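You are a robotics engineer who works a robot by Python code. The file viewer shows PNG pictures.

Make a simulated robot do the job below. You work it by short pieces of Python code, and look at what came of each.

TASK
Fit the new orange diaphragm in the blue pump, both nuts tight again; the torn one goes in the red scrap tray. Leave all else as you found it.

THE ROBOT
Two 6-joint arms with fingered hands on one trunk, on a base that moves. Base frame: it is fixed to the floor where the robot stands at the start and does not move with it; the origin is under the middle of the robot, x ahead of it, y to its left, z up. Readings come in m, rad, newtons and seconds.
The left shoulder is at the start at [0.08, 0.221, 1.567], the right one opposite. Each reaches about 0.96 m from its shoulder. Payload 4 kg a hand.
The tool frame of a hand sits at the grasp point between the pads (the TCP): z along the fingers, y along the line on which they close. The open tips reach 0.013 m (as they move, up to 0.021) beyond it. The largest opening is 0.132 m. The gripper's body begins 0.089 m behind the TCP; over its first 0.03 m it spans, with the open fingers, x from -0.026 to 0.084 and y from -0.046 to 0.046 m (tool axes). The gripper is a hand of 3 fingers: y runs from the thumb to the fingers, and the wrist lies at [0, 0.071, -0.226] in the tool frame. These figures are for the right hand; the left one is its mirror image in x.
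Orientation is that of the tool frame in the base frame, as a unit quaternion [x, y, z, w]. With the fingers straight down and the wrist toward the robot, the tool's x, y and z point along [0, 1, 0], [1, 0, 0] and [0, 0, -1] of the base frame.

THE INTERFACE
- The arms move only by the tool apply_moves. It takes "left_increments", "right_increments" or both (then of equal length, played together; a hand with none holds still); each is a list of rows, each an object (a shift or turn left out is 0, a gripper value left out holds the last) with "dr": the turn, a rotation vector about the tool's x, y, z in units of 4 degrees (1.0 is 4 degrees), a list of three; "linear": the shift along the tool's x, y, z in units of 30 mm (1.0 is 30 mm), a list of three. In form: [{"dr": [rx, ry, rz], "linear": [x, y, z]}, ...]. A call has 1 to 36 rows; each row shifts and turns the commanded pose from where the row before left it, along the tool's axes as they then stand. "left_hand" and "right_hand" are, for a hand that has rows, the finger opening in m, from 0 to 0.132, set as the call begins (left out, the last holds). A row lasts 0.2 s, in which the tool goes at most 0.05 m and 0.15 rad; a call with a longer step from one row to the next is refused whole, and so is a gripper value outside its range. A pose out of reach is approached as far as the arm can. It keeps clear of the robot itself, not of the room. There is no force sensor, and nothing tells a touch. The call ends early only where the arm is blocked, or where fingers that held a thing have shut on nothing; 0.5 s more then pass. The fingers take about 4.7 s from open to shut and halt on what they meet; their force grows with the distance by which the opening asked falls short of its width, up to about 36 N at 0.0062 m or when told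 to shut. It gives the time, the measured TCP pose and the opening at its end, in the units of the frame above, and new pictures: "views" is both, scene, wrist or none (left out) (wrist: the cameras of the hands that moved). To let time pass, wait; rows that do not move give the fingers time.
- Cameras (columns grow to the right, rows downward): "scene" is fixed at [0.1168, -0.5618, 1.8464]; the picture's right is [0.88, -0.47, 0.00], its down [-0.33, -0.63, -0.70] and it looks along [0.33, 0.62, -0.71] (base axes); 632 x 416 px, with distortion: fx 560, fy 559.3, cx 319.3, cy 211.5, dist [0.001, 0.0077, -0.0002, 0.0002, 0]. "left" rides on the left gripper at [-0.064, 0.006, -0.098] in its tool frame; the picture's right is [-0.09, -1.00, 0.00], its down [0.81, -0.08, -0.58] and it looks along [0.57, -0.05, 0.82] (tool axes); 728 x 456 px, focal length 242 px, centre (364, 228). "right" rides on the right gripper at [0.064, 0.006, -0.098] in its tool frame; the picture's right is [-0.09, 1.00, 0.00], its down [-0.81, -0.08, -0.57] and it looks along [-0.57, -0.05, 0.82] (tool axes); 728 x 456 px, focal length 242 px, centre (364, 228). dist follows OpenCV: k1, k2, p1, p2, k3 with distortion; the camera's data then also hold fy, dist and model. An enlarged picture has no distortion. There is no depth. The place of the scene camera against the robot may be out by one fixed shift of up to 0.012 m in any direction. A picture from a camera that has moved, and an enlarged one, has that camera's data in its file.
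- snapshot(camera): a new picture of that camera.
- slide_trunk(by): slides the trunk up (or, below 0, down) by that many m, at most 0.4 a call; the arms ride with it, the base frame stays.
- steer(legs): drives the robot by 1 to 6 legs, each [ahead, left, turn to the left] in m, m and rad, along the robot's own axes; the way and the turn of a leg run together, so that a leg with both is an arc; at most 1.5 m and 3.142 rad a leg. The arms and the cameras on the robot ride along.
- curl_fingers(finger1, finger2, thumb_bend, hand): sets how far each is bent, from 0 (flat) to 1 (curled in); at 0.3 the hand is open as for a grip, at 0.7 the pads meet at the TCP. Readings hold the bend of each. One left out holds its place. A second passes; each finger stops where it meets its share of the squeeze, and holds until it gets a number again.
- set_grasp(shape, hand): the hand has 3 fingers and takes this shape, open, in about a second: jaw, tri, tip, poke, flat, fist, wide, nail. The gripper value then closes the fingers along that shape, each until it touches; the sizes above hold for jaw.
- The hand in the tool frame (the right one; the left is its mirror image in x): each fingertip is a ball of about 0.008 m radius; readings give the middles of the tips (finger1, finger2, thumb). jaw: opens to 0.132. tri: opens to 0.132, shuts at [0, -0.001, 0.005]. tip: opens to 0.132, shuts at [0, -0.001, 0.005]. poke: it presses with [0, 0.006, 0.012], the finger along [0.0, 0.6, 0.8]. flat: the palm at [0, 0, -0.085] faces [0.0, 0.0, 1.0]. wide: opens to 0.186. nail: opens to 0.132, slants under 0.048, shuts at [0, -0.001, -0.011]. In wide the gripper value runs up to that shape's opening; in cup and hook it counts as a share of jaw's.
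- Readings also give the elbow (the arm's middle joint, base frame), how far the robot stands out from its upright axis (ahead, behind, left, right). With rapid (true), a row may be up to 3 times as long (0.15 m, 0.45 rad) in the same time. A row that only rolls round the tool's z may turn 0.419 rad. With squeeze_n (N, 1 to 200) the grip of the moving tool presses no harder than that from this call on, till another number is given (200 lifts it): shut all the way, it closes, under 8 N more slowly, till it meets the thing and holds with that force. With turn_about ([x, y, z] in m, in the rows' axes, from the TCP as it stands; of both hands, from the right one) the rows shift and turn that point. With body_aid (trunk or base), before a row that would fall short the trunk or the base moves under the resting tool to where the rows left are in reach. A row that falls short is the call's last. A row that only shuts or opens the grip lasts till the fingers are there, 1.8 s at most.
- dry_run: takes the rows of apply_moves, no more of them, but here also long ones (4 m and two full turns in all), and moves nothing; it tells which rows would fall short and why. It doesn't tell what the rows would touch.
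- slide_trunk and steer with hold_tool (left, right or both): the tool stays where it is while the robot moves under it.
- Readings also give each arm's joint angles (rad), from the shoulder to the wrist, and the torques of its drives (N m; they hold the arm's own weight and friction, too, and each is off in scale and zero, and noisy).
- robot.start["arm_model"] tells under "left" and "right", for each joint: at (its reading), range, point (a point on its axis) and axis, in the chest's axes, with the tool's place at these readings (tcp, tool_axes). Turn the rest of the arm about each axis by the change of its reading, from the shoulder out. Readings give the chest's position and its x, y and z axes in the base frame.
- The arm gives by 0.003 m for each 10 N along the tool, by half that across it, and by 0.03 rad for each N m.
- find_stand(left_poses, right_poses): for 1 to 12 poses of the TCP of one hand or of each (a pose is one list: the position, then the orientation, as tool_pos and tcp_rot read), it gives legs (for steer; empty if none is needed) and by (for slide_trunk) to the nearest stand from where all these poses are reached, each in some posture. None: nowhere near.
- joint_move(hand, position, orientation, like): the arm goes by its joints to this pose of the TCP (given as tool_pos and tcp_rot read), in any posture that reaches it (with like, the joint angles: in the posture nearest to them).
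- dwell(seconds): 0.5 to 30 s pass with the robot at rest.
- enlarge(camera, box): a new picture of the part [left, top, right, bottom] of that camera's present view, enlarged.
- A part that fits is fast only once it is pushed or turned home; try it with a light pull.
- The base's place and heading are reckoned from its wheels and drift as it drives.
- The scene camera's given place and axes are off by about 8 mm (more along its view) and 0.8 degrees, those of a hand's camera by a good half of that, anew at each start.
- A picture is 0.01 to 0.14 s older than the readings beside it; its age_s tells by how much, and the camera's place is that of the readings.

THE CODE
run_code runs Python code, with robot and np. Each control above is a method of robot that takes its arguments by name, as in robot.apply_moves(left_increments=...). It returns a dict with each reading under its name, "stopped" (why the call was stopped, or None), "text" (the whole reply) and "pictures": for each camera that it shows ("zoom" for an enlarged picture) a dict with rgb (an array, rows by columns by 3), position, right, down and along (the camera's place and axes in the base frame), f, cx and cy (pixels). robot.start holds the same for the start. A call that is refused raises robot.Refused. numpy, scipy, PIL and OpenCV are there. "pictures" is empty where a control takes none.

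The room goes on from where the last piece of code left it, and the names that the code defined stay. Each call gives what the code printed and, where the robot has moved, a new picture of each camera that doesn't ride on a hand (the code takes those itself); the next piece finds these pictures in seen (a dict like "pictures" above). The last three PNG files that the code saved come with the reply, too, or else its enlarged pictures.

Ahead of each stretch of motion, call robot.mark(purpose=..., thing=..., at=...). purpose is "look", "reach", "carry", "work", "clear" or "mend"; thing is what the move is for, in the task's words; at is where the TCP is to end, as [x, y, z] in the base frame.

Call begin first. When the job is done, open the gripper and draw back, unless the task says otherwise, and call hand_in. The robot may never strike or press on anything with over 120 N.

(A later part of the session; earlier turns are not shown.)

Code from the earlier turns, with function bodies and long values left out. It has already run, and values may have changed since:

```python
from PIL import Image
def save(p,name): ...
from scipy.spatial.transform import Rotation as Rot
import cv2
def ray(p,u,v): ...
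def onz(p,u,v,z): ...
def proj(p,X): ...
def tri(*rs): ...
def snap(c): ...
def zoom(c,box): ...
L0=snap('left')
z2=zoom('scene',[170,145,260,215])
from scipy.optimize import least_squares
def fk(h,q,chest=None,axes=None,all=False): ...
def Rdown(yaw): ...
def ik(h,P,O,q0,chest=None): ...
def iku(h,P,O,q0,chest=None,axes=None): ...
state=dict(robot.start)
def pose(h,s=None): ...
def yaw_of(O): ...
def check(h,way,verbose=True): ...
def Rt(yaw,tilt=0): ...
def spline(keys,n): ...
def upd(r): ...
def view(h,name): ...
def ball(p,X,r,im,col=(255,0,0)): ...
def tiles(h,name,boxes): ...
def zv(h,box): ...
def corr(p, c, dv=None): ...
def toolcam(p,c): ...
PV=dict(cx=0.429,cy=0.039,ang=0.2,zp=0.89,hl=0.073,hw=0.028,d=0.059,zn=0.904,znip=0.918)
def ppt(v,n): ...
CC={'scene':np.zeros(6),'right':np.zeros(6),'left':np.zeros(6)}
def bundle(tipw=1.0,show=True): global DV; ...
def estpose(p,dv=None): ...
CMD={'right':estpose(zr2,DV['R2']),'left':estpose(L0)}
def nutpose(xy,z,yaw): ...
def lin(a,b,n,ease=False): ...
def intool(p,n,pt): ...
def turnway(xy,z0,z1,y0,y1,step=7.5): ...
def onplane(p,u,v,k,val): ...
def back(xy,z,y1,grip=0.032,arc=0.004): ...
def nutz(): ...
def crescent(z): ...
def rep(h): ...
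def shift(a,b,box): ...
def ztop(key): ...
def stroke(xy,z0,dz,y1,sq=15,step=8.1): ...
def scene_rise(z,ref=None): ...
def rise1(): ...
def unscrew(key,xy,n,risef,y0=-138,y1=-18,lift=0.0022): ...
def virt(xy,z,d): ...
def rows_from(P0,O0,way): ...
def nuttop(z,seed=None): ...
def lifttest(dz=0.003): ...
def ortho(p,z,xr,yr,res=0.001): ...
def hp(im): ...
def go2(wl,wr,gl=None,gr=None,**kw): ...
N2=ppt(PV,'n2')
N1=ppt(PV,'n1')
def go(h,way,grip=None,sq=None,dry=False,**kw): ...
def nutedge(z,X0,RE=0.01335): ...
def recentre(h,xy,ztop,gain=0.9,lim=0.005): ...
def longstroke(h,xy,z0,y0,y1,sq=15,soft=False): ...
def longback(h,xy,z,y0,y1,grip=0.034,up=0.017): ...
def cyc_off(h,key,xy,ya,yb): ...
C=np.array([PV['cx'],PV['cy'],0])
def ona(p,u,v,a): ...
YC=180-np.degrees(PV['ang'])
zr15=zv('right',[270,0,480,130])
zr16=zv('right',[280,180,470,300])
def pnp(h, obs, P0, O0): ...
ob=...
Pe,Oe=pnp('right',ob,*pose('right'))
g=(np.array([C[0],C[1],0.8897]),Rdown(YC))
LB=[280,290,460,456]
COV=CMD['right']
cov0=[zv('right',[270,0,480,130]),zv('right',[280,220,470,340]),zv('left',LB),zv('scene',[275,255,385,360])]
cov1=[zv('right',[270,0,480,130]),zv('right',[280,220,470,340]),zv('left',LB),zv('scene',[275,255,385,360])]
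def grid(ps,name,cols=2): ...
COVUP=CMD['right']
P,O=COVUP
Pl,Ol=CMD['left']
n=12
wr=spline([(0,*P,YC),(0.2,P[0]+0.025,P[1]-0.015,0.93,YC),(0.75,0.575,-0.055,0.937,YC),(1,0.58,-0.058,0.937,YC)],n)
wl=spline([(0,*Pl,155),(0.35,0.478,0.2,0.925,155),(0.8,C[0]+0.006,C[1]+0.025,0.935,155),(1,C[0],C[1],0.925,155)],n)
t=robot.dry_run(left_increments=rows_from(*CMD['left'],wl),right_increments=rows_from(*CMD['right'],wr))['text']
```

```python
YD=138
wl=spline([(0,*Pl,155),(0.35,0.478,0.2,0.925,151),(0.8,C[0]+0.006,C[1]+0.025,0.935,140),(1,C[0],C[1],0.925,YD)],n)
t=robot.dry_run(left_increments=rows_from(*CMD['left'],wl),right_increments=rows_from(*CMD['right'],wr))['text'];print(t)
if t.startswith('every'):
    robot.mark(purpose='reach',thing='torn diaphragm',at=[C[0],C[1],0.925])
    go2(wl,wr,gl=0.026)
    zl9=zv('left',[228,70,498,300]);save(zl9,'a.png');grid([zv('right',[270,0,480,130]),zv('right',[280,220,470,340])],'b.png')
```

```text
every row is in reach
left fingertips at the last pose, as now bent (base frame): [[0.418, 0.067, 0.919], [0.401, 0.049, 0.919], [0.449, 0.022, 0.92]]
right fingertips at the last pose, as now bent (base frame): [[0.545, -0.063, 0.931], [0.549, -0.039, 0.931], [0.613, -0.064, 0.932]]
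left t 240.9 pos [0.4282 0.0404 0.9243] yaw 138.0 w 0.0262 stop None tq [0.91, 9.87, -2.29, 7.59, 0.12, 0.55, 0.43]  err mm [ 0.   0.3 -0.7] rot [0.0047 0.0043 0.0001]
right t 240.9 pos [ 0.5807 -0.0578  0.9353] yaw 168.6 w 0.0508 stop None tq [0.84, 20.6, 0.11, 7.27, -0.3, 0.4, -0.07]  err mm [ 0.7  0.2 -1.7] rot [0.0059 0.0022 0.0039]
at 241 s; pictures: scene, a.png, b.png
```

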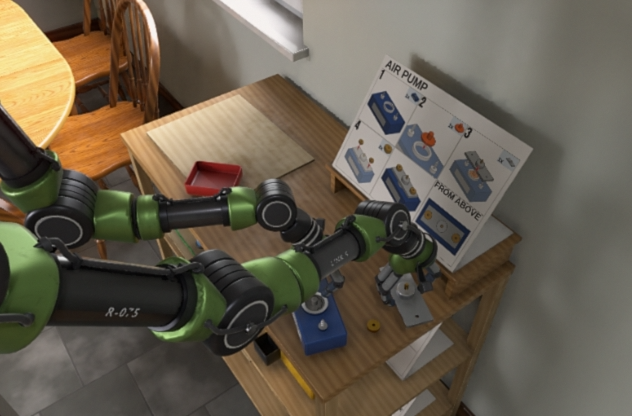

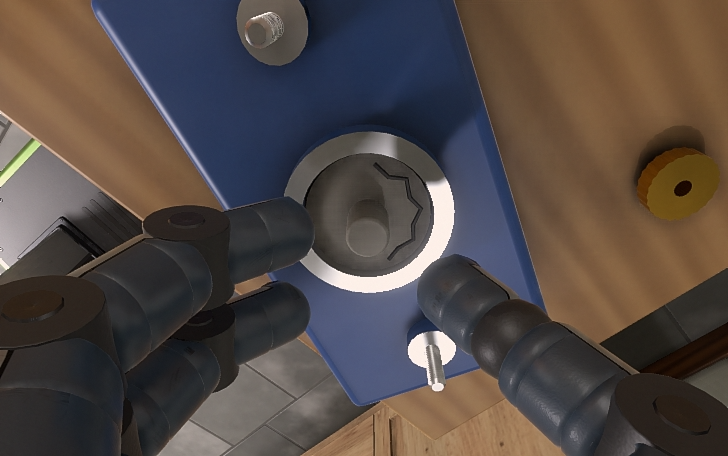

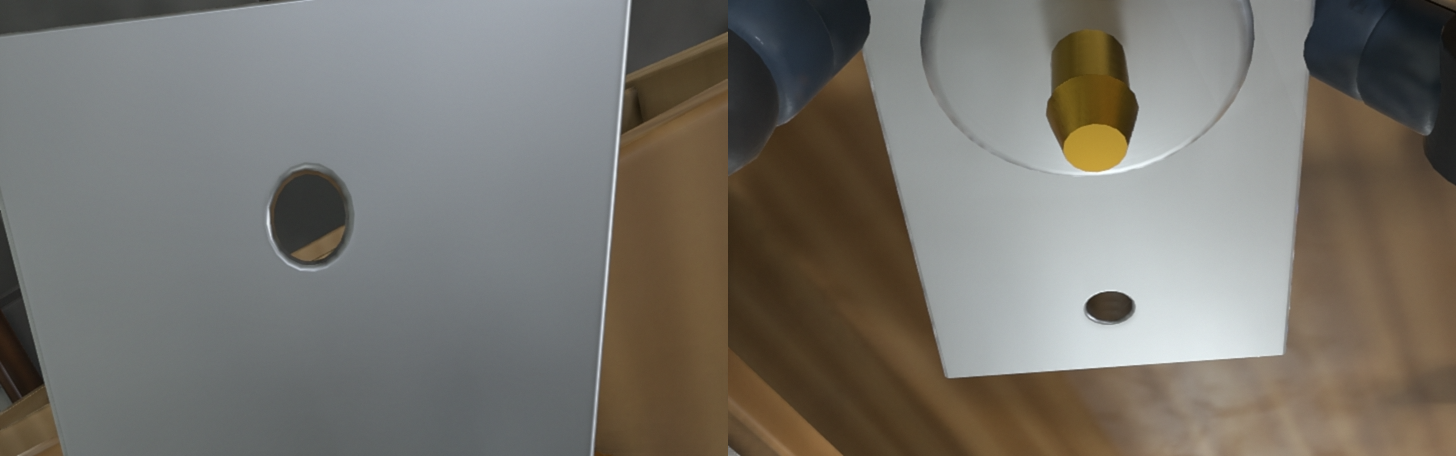

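```python
zl10=zv('left',[300,125,430,230]);im=zl10['rgb'].astype(float);Image.fromarray((255*(im/255)**0.6).astype(np.uint8)).save('a.png')
zs17=zv('scene',[285,280,355,345]);save(zs17,'b.png')
Image.fromarray(cov1[2]['rgb'][90:260,260:480]).resize((1100,850),Image.LANCZOS).save('c.png')
```

```text
at 241 s; pictures: a.png, b.png, c.png
```

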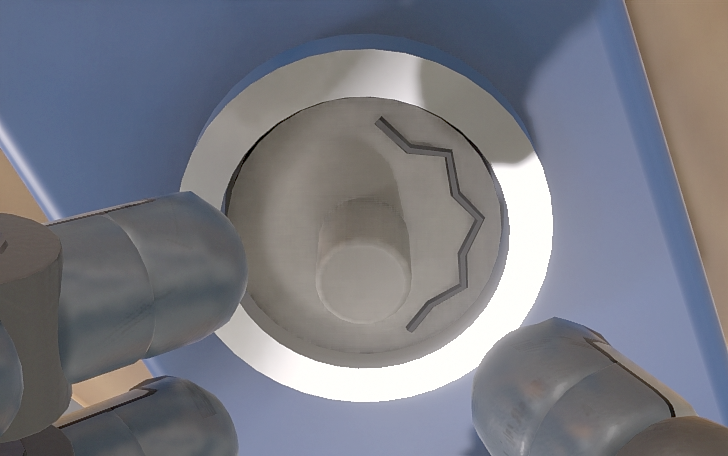

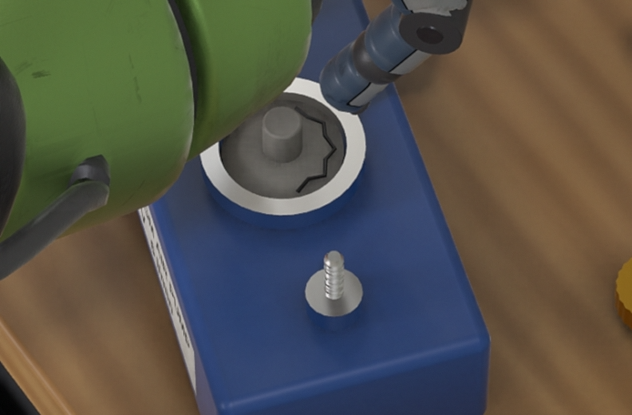

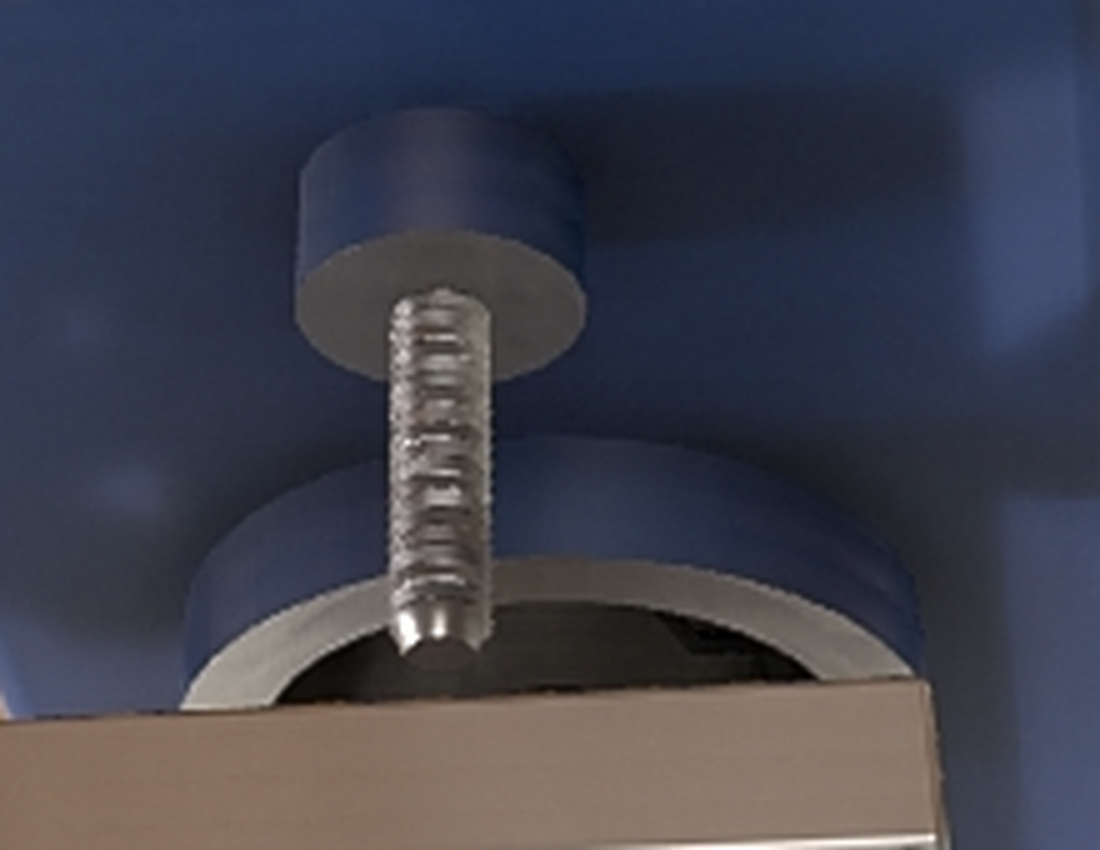

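```python
def circ(p,uv,z):
    pts=np.array([onz(p,u,v,z)[:2] for u,v in uv])
    s=least_squares(lambda x:np.linalg.norm(pts-x[:2],axis=1)-x[2],[*pts.mean(0),0.02]);return s.x,np.abs(s.fun).max()
c10=corr(zl10,CC['left']);s17=corr(zs17,CC['scene'])
print('inner',circ(c10,[(224,215),(260,138),(365,97),(470,140),(510,230),(470,326),(367,368),(275,337)],0.8815))
print('outer',circ(c10,[(181,190),(250,83),(365,49),(490,92),(553,228),(500,345),(367,402),(240,360)],0.8815))
print('scene outer',circ(s17,[(201,150),(225,195),(284,215),(345,192),(366,145),(305,79)],0.8815))
print('disc edge',[circ(c10,[(228,225),(270,320),(360,353),(465,315),(502,220),(250,155)],z_) for z_ in (0.877,0.879)])
print('stem top',[ (z_,circ(c10,[(316,283),(364,324),(411,283),(363,241)],z_)[0],onz(s17,281,122,z_)) for z_ in (0.89,0.892,0.894)])
c9=corr(zl9,CC['left'])
print('studs',onz(c9,256,33,0.901),onz(c9,437,387,0.901),onz(s17,333,256,0.901),N2,N1)
print('boss',onz(c9,273,27,0.8815),onz(c9,431,349,0.8815),onz(s17,334,293,0.8815))
print(state['left_fingertips'],estpose(zl10)[0])
```

```text
inner (array([0.4289, 0.0396, 0.0208]), np.float64(0.0002501044863053199))
outer (array([0.4287, 0.0398, 0.0271]), np.float64(0.0003418370805840579))
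scene outer (array([0.4285, 0.0398, 0.0271]), np.float64(0.00015334544307085696))
disc edge [(array([0.4283, 0.039 , 0.0203]), np.float64(0.00021334781834704553)), (array([0.4289, 0.0397, 0.02  ]), np.float64(0.00021041085634479137))]
stem top [(0.89, array([0.4274, 0.038 , 0.0065]), array([0.4292, 0.0428, 0.89  ])), (0.892, array([0.428 , 0.0388, 0.0064]), array([0.4285, 0.0415, 0.892 ])), (0.894, array([0.4286, 0.0396, 0.0063]), array([0.4279, 0.0402, 0.894 ]))]
studs [0.4405 0.0969 0.901 ] [ 0.4164 -0.0176  0.901 ] [ 0.4165 -0.0165  0.901 ] [0.44   0.0971 0.9031] [ 0.4166 -0.017   0.9031]
boss [0.4406 0.0963 0.8815] [ 0.4168 -0.0167  0.8815] [ 0.4165 -0.0175  0.8815]
[[-0.0118, 0.0206, 0.0053], [0.0123, 0.0207, 0.0055], [-0.0004, -0.0214, 0.0039]] [0.4285 0.0408 0.9246]
at 241 s; pictures: none, as the robot has not moved
```

```python
SEAT=np.array([0.4285,0.0399])
DOFF=np.array([0,0.0025,0])
def dpose(xy,z,yaw,off=None):
    O=Rdown(yaw); return np.array([xy[0],xy[1],z])-O@(DOFF if off is None else off),O
CMD['left']=(estpose(zl10)[0]+[-0.0003,0.0002,0],CMD['left'][1])
g=dpose(SEAT,0.894,YD)
robot.mark(purpose='reach',thing='torn diaphragm',at=g[0].tolist())
go('left',[dpose(SEAT,z_,YD) for z_ in (0.917,0.908,0.9,0.894)],grip=0.016)
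DB=[278,140,448,270]
d0=zv('left',DB)
go('left',[CMD['left']],grip=0.0,sq=5);print(state['left_fingertips'])
d1=zv('left',DB);s18=zv('scene',[285,280,355,345]);grid([d0,d1,s18],'a.png')
```

```text
left t 242.1 pos [0.4303 0.0385 0.8946] yaw 138.0 w 0.0153 stop None tq [1.31, 9.25, -2.34, 6.95, 0.01, 0.55, 0.38]  err mm [-0.1  0.3  0.6] rot [0.0047 0.0043 0.0001]
left t 243.5 pos [0.4318 0.0381 0.8924] yaw 138.0 w 0.0035 stop None tq [0.18, 9.96, -2.29, 7.15, 0.0, 0.53, 0.49]  err mm [ 1.4 -0.1 -1.6] rot [0.0047 0.0043 0.0001]
[[-0.0114, 0.0077, 0.0058], [0.0122, 0.0088, 0.0052], [-0.0002, -0.0112, 0.0043]]
at 244 s; pictures: scene, a.png
```

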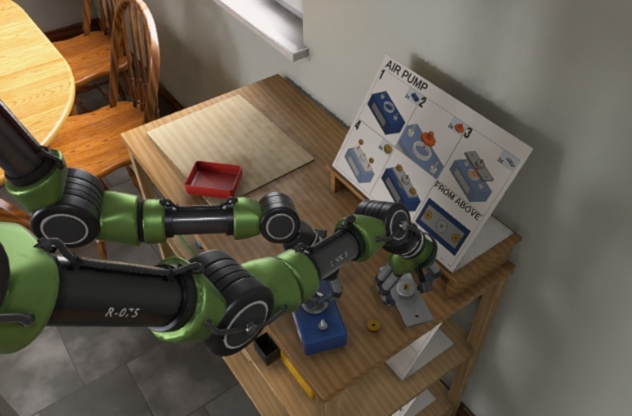

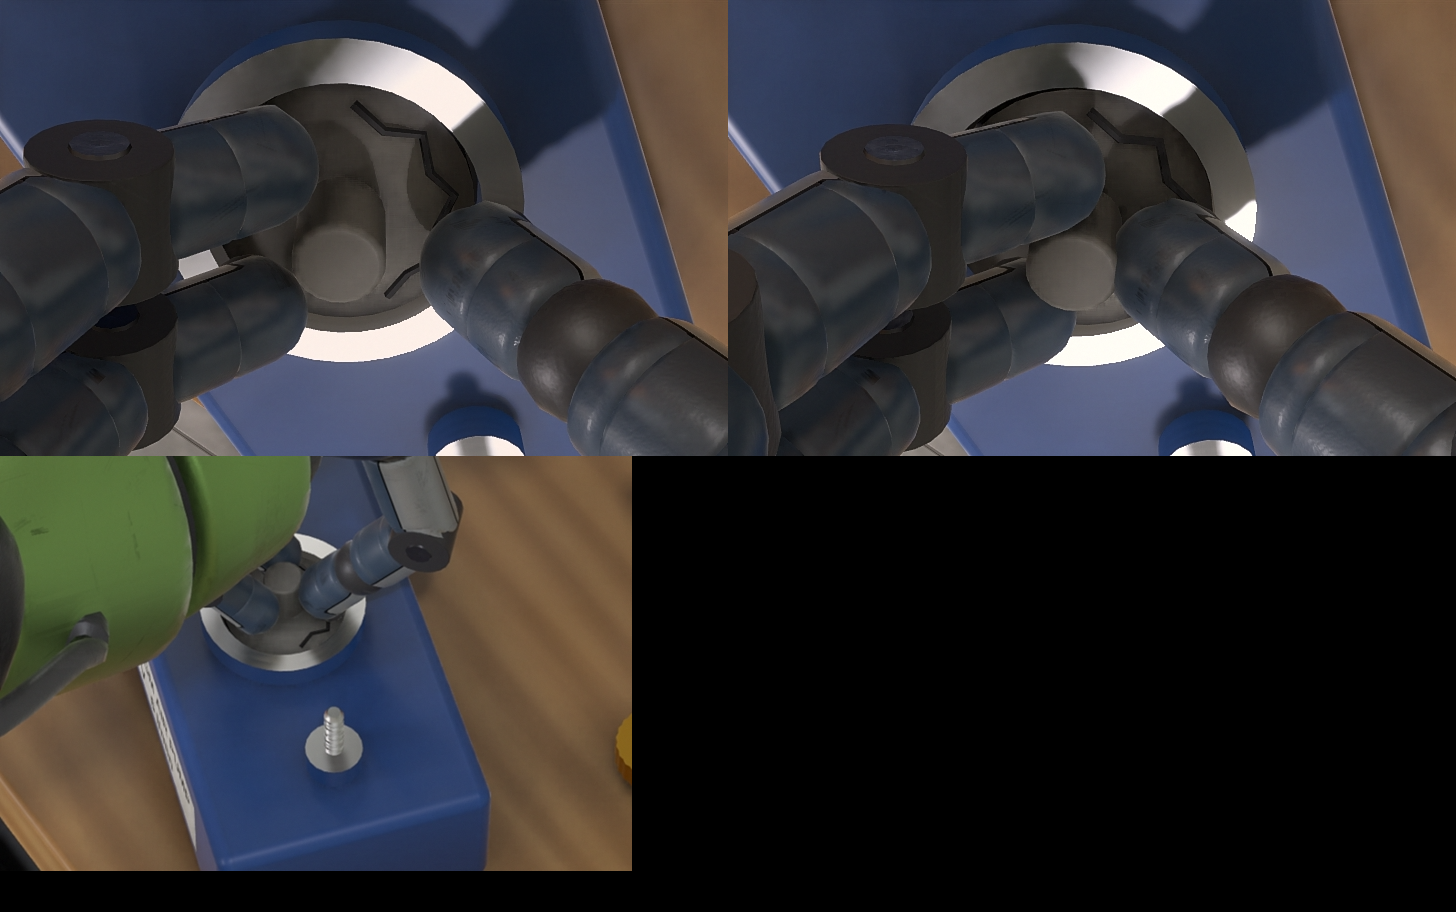

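```python
P,O=CMD['left']
robot.mark(purpose='carry',thing='torn diaphragm',at=[P[0],P[1],0.925])
go('left',[(P+[0,0,d],O) for d in (0.003,0.008,0.015,0.023,0.031)])
d2=zv('left',DB);s19=zv('scene',[285,270,355,335]);grid([d2,s19],'a.png')
l0=corr(L0,CC['left']);s2=corr(z2,CC['scene'])
A=tri(ray(l0,445,169),ray(s2,207,93));B=tri(ray(l0,341,52),ray(s2,472,123));print(A,B)
zr_=A[0][2];cs=[onz(s2,u,v,zr_) for u,v in [(203,90),(478,120),(420,268),(128,238)]];print(cs,np.mean(cs,0))
print('floor',tri(ray(l0,444,160),ray(s2,216,150)))
```

```text
left t 245.1 pos [0.4301 0.0378 0.9252] yaw 138.0 w 0.0032 stop None tq [0.39, 10.65, -2.43, 7.61, 0.03, 0.47, 0.49]  err mm [-0.3 -0.4  0.2] rot [0.0047 0.0043 0.0001]
(array([0.3674, 0.6051, 0.8637]), [0.001709280673386074, 0.0017092806733859632]) (array([0.4642, 0.5288, 0.8665]), [0.0002051024694579893, 0.00020510246945806574])
[array([0.3655, 0.6098, 0.8637]), array([0.4682, 0.5327, 0.8637]), array([0.409 , 0.4544, 0.8637]), array([0.304 , 0.5307, 0.8637])] [0.3867 0.5319 0.8637]
floor (array([0.363 , 0.6041, 0.834 ]), [0.002054315536728582, 0.0020543155367287276])
at 245 s; pictures: scene, a.png
```

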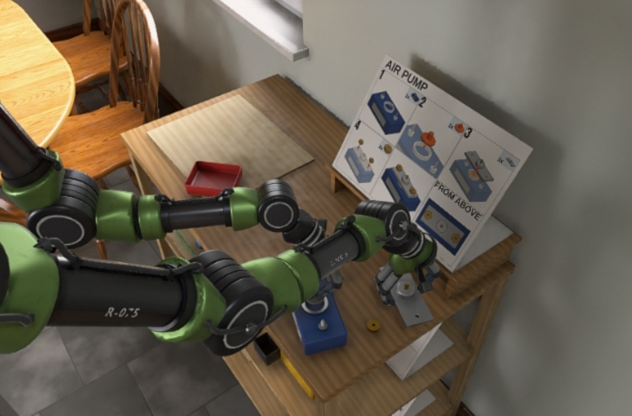

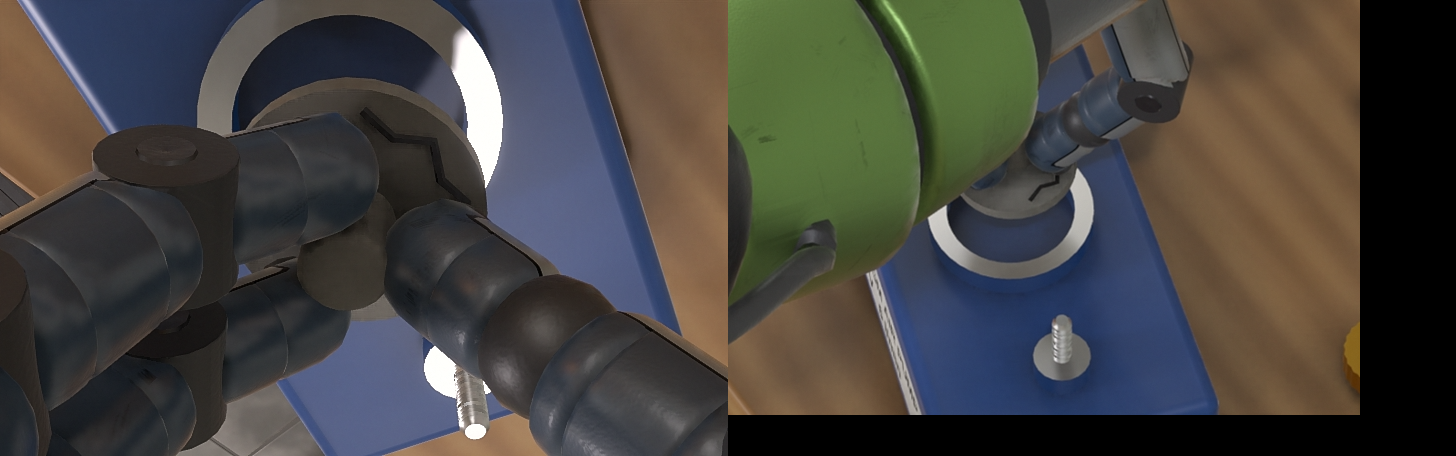

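```python
TR=np.array([0.388,0.53])
P,O=CMD['left']
w=spline([(0,*P,YD),(0.08,P[0]-0.001,P[1]+0.012,0.936,YD),(0.4,0.41,0.29,0.935,140),(0.7,TR[0],TR[1]-0.01,0.905,143),(0.85,*TR,0.87,143),(1,*TR,0.8535,143)],20)
go('left',w,dry=True)
robot.mark(purpose='carry',thing='torn diaphragm',at=[*TR,0.8535])
go('left',w)
v=view('left','L11');d3=zv('left',DB);s20=zv('scene',[170,135,260,215]);grid([v,d3,s20],'a.png')
```

```text
every row is in reach | max step 0.049 0.012
left t 250.3 pos [0.391  0.5292 0.8543] yaw 142.5 w 0.0041 stop None tq [0.2, 15.92, -2.29, 6.01, 0.38, 0.08, 0.5]  err mm [ 3.  -0.8  0.8] rot [-0.0009  0.0018 -0.0094]
at 250 s; pictures: scene, a.png
```

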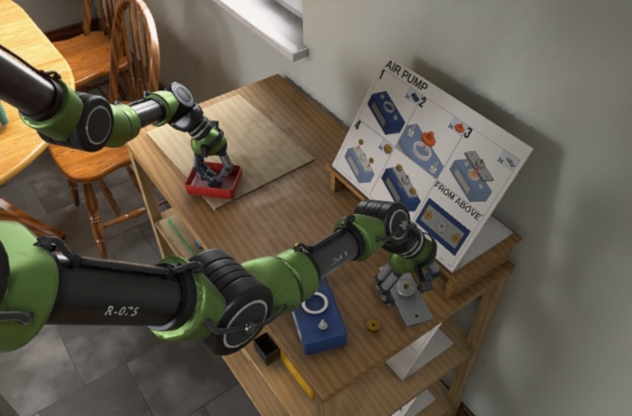

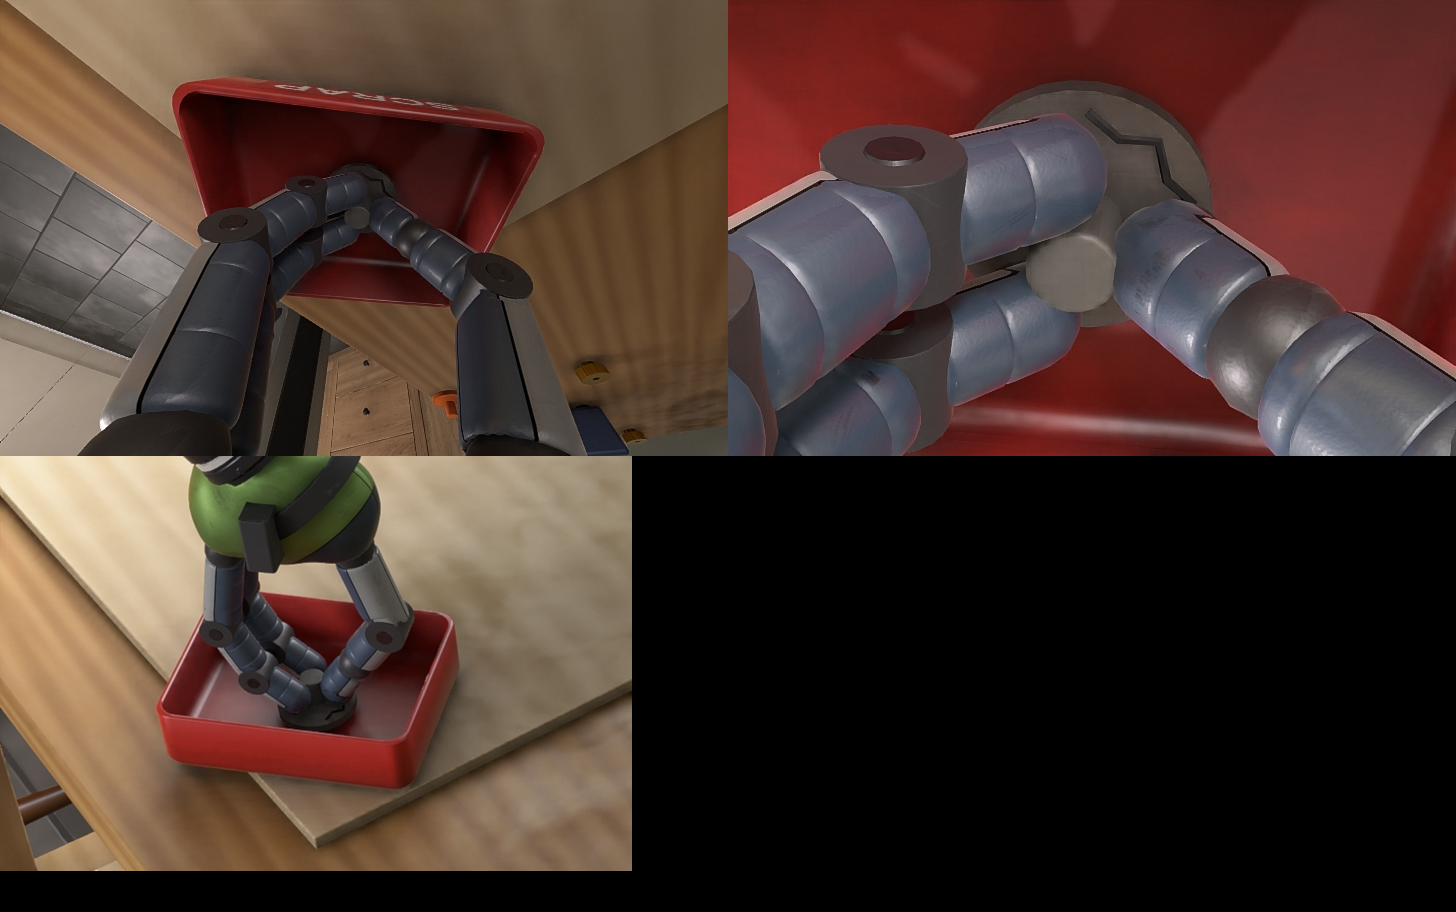

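```python
ND=np.array([0.3277,0.2248])
P,O=CMD['left'];g=dpose(ND,0.868,YD)
w=[(P,O)]+spline([(0,*P,143),(0.2,P[0],P[1]-0.003,0.89,143),(0.35,0.378,0.48,0.903,142),(0.8,g[0][0]+0.004,g[0][1]+0.03,0.888,YD),(1,*g[0],YD)],16)
robot.mark(purpose='clear',thing='torn diaphragm',at=g[0].tolist())
go('left',w,grip=0.02)
d4=zv('left',[278,115,448,245]);s21=zv('scene',[170,135,290,300]);s22=zv('scene',[200,230,280,300]);save(d4,'a.png');grid([s21,s22],'b.png')
```

```text
left t 255.9 pos [0.3308 0.2235 0.8676] yaw 137.8 w 0.0211 stop None tq [1.16, 4.45, -2.4, 6.63, 0.39, 0.36, 0.38]  err mm [ 1.2  0.4 -0.4] rot [ 0.0016 -0.0037 -0.0035]
at 256 s; pictures: scene, a.png, b.png
```

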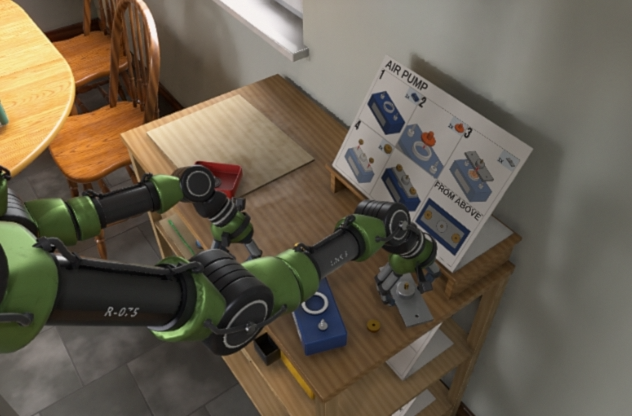

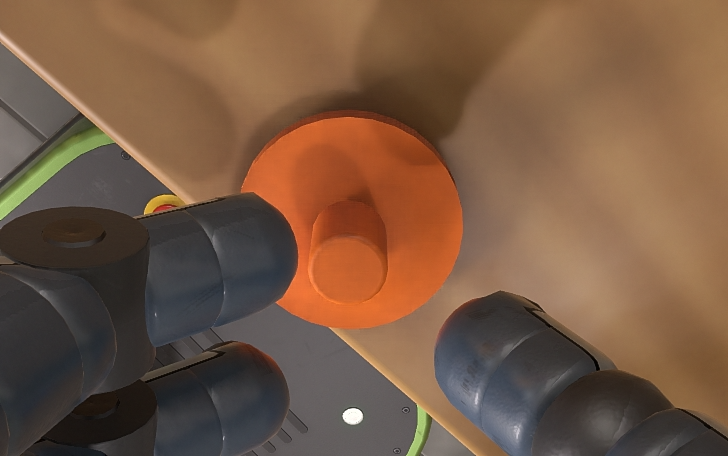

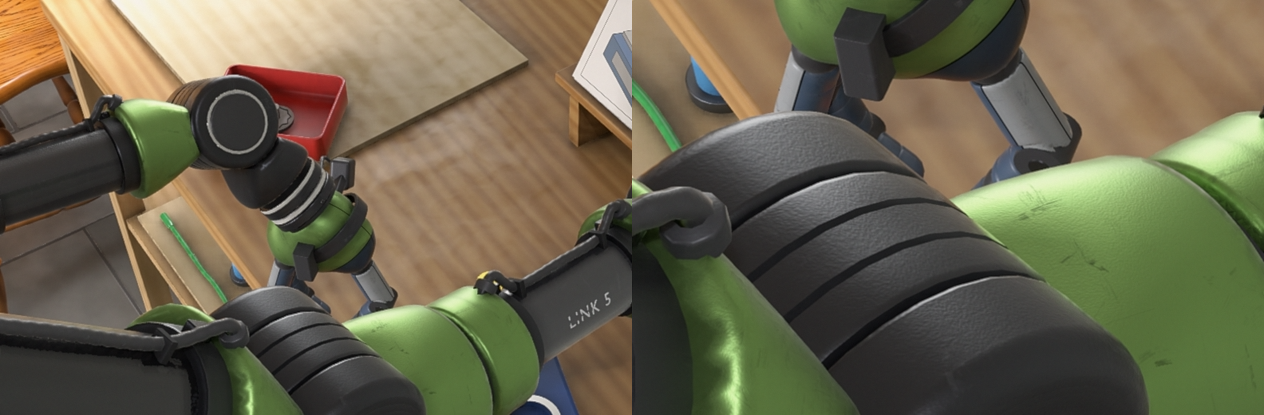

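```python
def circt(p,uv,z):
    tc=toolcam(p,CC[p['h']]);pts=np.array([onplane(tc,u,v,2,z)[:2] for u,v in uv])
    s=least_squares(lambda x:np.linalg.norm(pts-x[:2],axis=1)-x[2],[*pts.mean(0),0.02]);return (s.x*1000).round(2),round(np.abs(s.fun).max()*1000,2)
for z_ in (0.025,0.0265,0.028):
    print(z_,circt(d4,[(308,269),(346,304),(385,269),(346,235)],z_),circt(d4,[(241,190),(280,137),(350,117),(425,143),(463,222),(430,297),(355,328),(290,311)],z_+0.015))
print(estpose(d4)[0])
for z_ in (-0.001,0,0.001):
    print('old open',circt(d0,[(292,265),(338,303),(385,265),(338,226)],z_),'held',circt(d2,[(298,270),(344,309),(387,270),(344,231)],z_),circt(d2,[(290,100),(360,86),(440,112),(484,190),(360,321),(330,318)],z_+0.015))
```

```text
0.025 (array([-0.54,  2.77,  6.14]), np.float64(0.02)) (array([-0.75,  2.61, 19.72]), np.float64(0.13))
0.0265 (array([0.22, 2.74, 6.22]), np.float64(0.02)) (array([-0.08,  2.58, 19.94]), np.float64(0.13))
0.028 (array([0.98, 2.72, 6.29]), np.float64(0.02)) (array([ 0.6 ,  2.55, 20.15]), np.float64(0.13))
[0.3309 0.2233 0.8682]
old open (array([-1.29,  3.3 ,  6.19]), np.float64(0.07)) held (array([-0.46,  2.68,  6.14]), np.float64(0.13)) (array([-1.15,  1.47, 19.73]), np.float64(0.28))
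old open (array([-0.66,  3.28,  6.25]), np.float64(0.07)) held (array([0.18, 2.66, 6.2 ]), np.float64(0.13)) (array([-0.6 ,  1.44, 19.91]), np.float64(0.29))
old open (array([-0.02,  3.26,  6.32]), np.float64(0.07)) held (array([0.83, 2.63, 6.26]), np.float64(0.13)) (array([-0.04,  1.4 , 20.08]), np.float64(0.29))
at 256 s; pictures: none, as the robot has not moved
```

```python
P,O=CMD['left']
robot.mark(purpose='reach',thing='new orange diaphragm',at=(P-[0,0,0.027]).tolist())
go('left',[(P-[0,0,d],O) for d in (0.008,0.016,0.023,0.027)],grip=0.016)
d5=zv('left',DB)
go('left',[CMD['left']],grip=0.0,sq=5);print(state['left_fingertips'])
d6=zv('left',DB);grid([d5,d6],'a.png')
```

```text
left t 257.3 pos [0.332  0.2214 0.8401] yaw 137.6 w 0.0169 stop None tq [0.54, 4.35, -2.35, 6.92, 0.29, 0.37, 0.5]  err mm [ 2.4 -1.7 -0.9] rot [ 0.      0.     -0.0062]
left t 258.6 pos [0.3325 0.2213 0.8406] yaw 137.6 w 0.0043 stop None tq [0.8, 3.13, -2.42, 6.41, 0.12, 0.19, 0.48]  err mm [ 2.9 -1.8 -0.4] rot [ 0.0008 -0.0018 -0.0062]
[[-0.0119, 0.0083, 0.0054], [0.0127, 0.0094, 0.0054], [0.0005, -0.0106, 0.0037]]
at 259 s; pictures: scene, a.png
```

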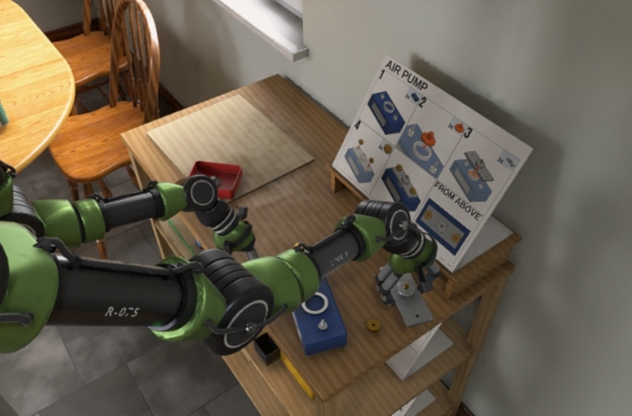

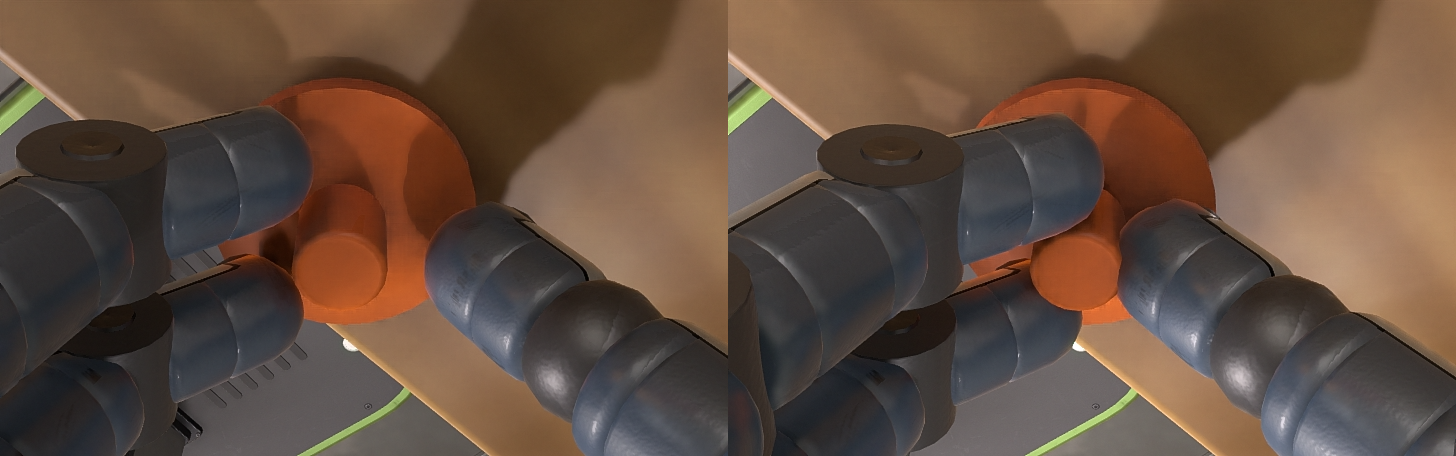

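```python
P,O=CMD['left'];CMD['left']=(P+[0.0012,-0.0008,0],O);P=CMD['left'][0]
DOFF=np.array([0,0.0016,0]);g=dpose(SEAT,0.906,YD)
w=spline([(0,*P,YD),(0.1,P[0],P[1],0.853,YD),(0.38,0.35,0.185,0.925,YD),(0.7,g[0][0]-0.006,g[0][1]+0.012,0.933,YD),(0.85,g[0][0],g[0][1],0.92,YD),(1,*g[0],YD)],16)
robot.mark(purpose='carry',thing='new orange diaphragm',at=dpose(SEAT,0.894,YD)[0].tolist())
go('left',w)
DB2=[278,130,448,260]
d7=zv('left',DB2);s23=zv('scene',[285,275,355,340]);save(d7,'a.png');save(s23,'b.png')
```

```text
left t 262.4 pos [0.4287 0.0393 0.9051] yaw 137.6 w 0.0034 stop None tq [1.2, 10.79, -2.41, 7.17, 0.23, 0.65, 0.39]  err mm [-1.   0.5 -0.9] rot [ 0.0008 -0.0018 -0.0062]
at 262 s; pictures: scene, a.png, b.png
```

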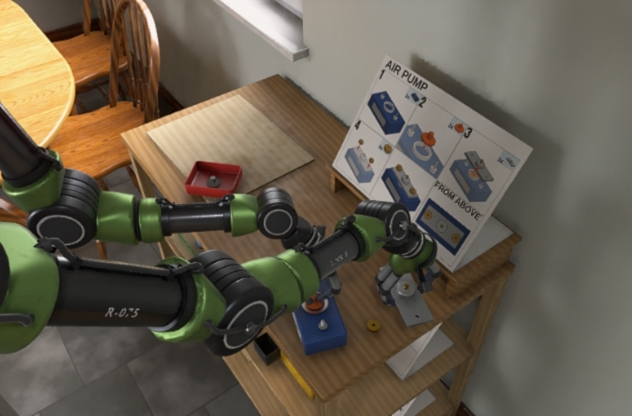

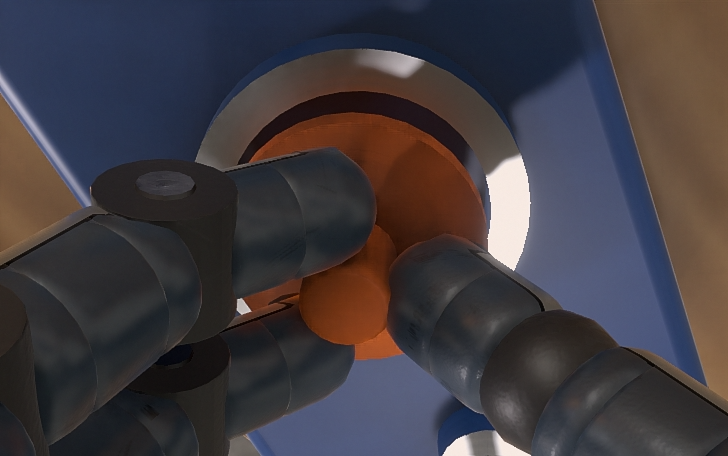

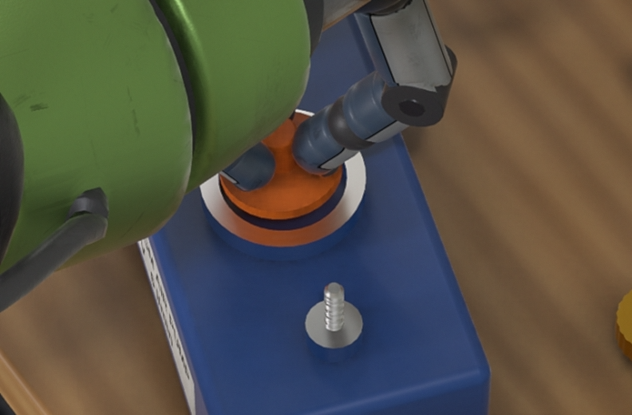

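```python
def edgefit(p,c,r,zc,angs=None,tool=True,band=0.0012,show=None):
    tc=toolcam(p,CC[p['h']]) if tool else corr(p,CC[p['h']])
    im=cv2.GaussianBlur(np.sqrt(p['rgb'].astype(np.float32))*16,(0,0),0.8);c=np.array(c,float)
    th=np.radians(np.concatenate([np.arange(a,b,2.) for a,b in angs]))
    for it in range(2):
        rr=np.arange(r-band,r+band,0.00004)
        X=np.stack([c[0]+np.outer(np.cos(th),rr),c[1]+np.outer(np.sin(th),rr),np.full((len(th),len(rr)),zc)],-1)
        uv=proj(tc,X.reshape(-1,3)).reshape(len(th),len(rr),2).astype(np.float32)
        pr=cv2.remap(im,uv[...,0],uv[...,1],cv2.INTER_CUBIC);gm=np.linalg.norm(pr[:,6:]-pr[:,:-6],axis=2)
        j=gm.argmax(1)+3;pts=X[np.arange(len(th)),j,:2]
        s=least_squares(lambda x:np.linalg.norm(pts-x[:2],axis=1)-x[2],[c[0],c[1],r],loss='cauchy',f_scale=0.0001,x_scale=0.001);c=s.x[:2];r=s.x[2];band=0.0007
    if show is not None:
        for a,b in uv[np.arange(len(th)),j]: cv2.circle(show,(int(round(a)),int(round(b))),1,(0,255,0),-1)
    return (s.x*1000).round(2),np.mean(np.abs(s.fun)<0.0002).round(2)
im=d7['rgb'].copy()
print('ref ring',edgefit(zl10,SEAT,0.0271,0.8815,[(0,360)],False),edgefit(zl10,SEAT,0.0208,0.8815,[(0,360)],False))
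print('ref disc',edgefit(d4,[0,0.0026],0.02,0.0418,[(0,360)]))
for z_ in (0.023,0.024,0.025):
    print(z_,'ring',edgefit(d7,[0,0.001],0.0271,z_,[(115,292),(42,48)],show=im if z_==0.024 else None),edgefit(d7,[0,0.001],0.0208,z_,[(120,282)],show=im if z_==0.024 else None))
for z_ in (0.014,0.015):
    print(z_,'disc',edgefit(d7,[-0.0005,0.0014],0.02,z_,[(140,275),(335,355)],band=0.0009,show=im if z_==0.015 else None),circt(d7,[(299,305),(344,344),(389,305),(344,266)],z_-0.015))
Image.fromarray(im).save('a.png')
im=s23['rgb'].copy()
print(edgefit(s23,SEAT,0.0271,0.8815,[(160,390)],False,show=im),[edgefit(s23,SEAT,0.02,z_,[(165,320)],False,show=im) for z_ in (0.8855,0.8865)]);Image.fromarray(im).save('b.png');print(estpose(d7)[0])
```

```text
ref ring (array([428.67,  39.75,  27.07]), np.float64(0.87)) (array([428.69,  39.81,  20.93]), np.float64(0.89))
ref disc (array([ 0.2 ,  2.72, 20.03]), np.float64(0.84))
0.023 ring (array([-1.25,  0.84, 26.77]), np.float64(0.92)) (array([-1.32,  0.83, 20.68]), np.float64(0.94))
0.024 ring (array([-0.72,  0.8 , 27.  ]), np.float64(0.92)) (array([-0.82,  0.79, 20.84]), np.float64(0.98))
0.025 ring (array([-0.22,  0.76, 27.22]), np.float64(0.91)) (array([-0.3 ,  0.75, 21.02]), np.float64(0.98))
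0.014 disc (array([-0.52,  1.66, 20.11]), np.float64(0.69)) (array([-0.5 ,  2.49,  6.17]), np.float64(0.09))
0.015 disc (array([-0.13,  1.1 , 20.27]), np.float64(0.53)) (array([0.15, 2.46, 6.23]), np.float64(0.09))
(array([428.19,  40.13,  27.21]), np.float64(0.9)) [(array([427.73,  41.51,  20.49]), np.float64(0.78)), (array([427.35,  40.69,  20.3 ]), np.float64(0.83))]
[0.429  0.0393 0.9053]
at 262 s; pictures: a.png, b.png
```

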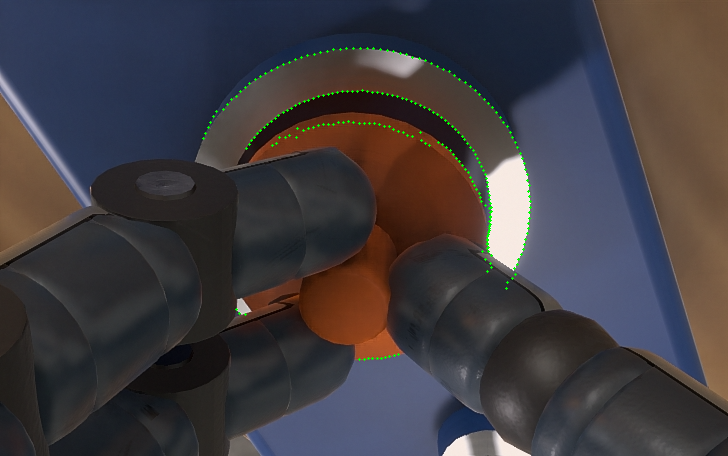

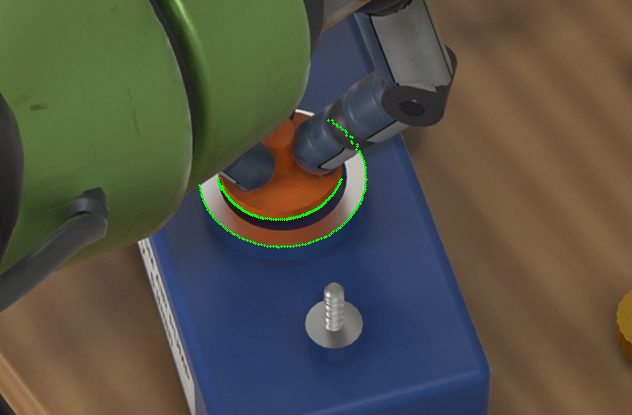

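```python
P,O=CMD['left'];P1=P+O@np.array([-0.0001,-0.0008,0])
go('left',[(P1-[0,0,d],O) for d in (0.001,0.003,0.005,0.0075,0.010,0.0125)]);print(state['left_fingertips'])
d8=zv('left',DB2);s24=zv('scene',[285,275,355,340]);save(d8,'a.png');save(s24,'b.png')
for z_ in (0.011,0.012,0.013): print(z_,'ring',edgefit(d8,[0,0.001],0.0271,z_,[(118,290),(-20,20)]))
```

```text
left t 263.9 pos [0.4301 0.0389 0.895 ] yaw 137.6 w 0.0031 stop None tq [0.22, 9.9, -2.35, 6.39, 0.05, 0.58, 0.52]  err mm [-0.3  0.5  1.5] rot [ 0.0008 -0.0018 -0.0062]
[[-0.0119, 0.0083, 0.0054], [0.0113, 0.0076, 0.0049], [-0.0004, -0.0113, 0.003]]
0.011 ring (array([-1.15,  2.29, 26.83]), np.float64(0.86))
0.012 ring (array([-0.8 ,  2.24, 26.91]), np.float64(0.85))
0.013 ring (array([-0.23,  2.21, 27.15]), np.float64(0.83))
at 264 s; pictures: scene, a.png, b.png
```

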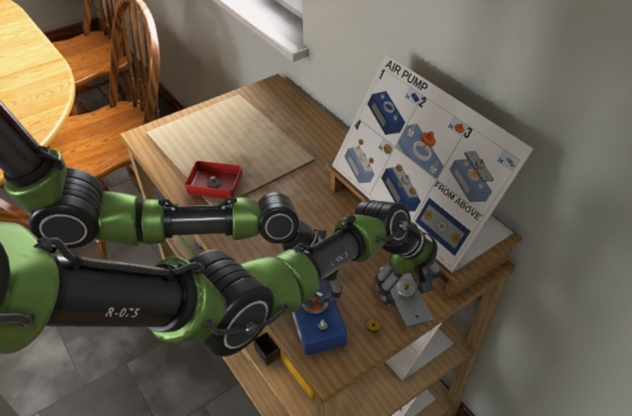

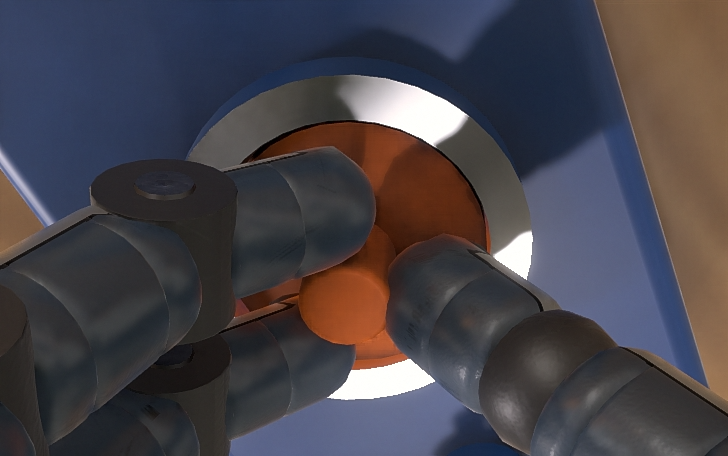

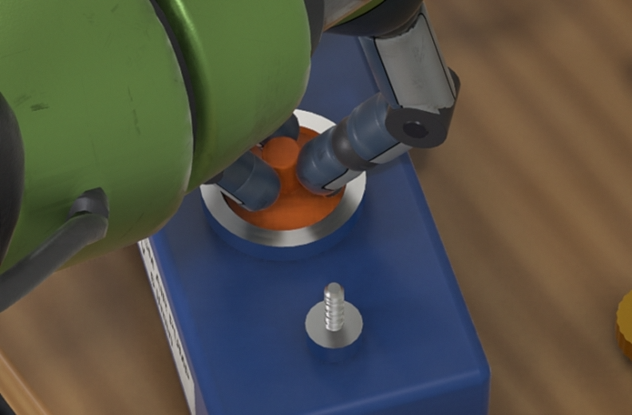

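```python
P,O=CMD['left'];P1=P+O@np.array([0,0.0003,0.0013])
robot.mark(purpose='work',thing='new orange diaphragm',at=P1.tolist())
go('left',[(P1,O)]);print(state['left_fingertips'])
d9=zv('left',DB2)
robot.mark(purpose='clear',thing='new orange diaphragm',at=[P1[0],P1[1],0.925])
go('left',[(P1,O)]+[(P1+[0,0,d],O) for d in (0.006,0.018,0.032)],grip=0.016)
d10=zv('left',[300,125,430,230]);s25=zv('scene',[285,280,355,345]);grid([d9,d10,s25,zs17],'a.png')
```

```text
left t 264.3 pos [0.4306 0.0377 0.8946] yaw 137.6 w 0.0031 stop None tq [1.37, 9.17, -2.46, 5.68, 0.04, 0.42, 0.37]  err mm [ 0.5 -0.9  2.4] rot [ 0.0008 -0.0018 -0.0062]
[[-0.0119, 0.0083, 0.0054], [0.0113, 0.0076, 0.0049], [0.0, -0.0105, 0.0038]]
left t 266.2 pos [0.4315 0.0379 0.9234] yaw 137.6 w 0.0146 stop None tq [0.71, 10.89, -2.41, 7.62, 0.04, 0.48, 0.51]  err mm [ 1.4 -0.7 -0.8] rot [ 0.      0.     -0.0062]
at 266 s; pictures: scene, a.png
```

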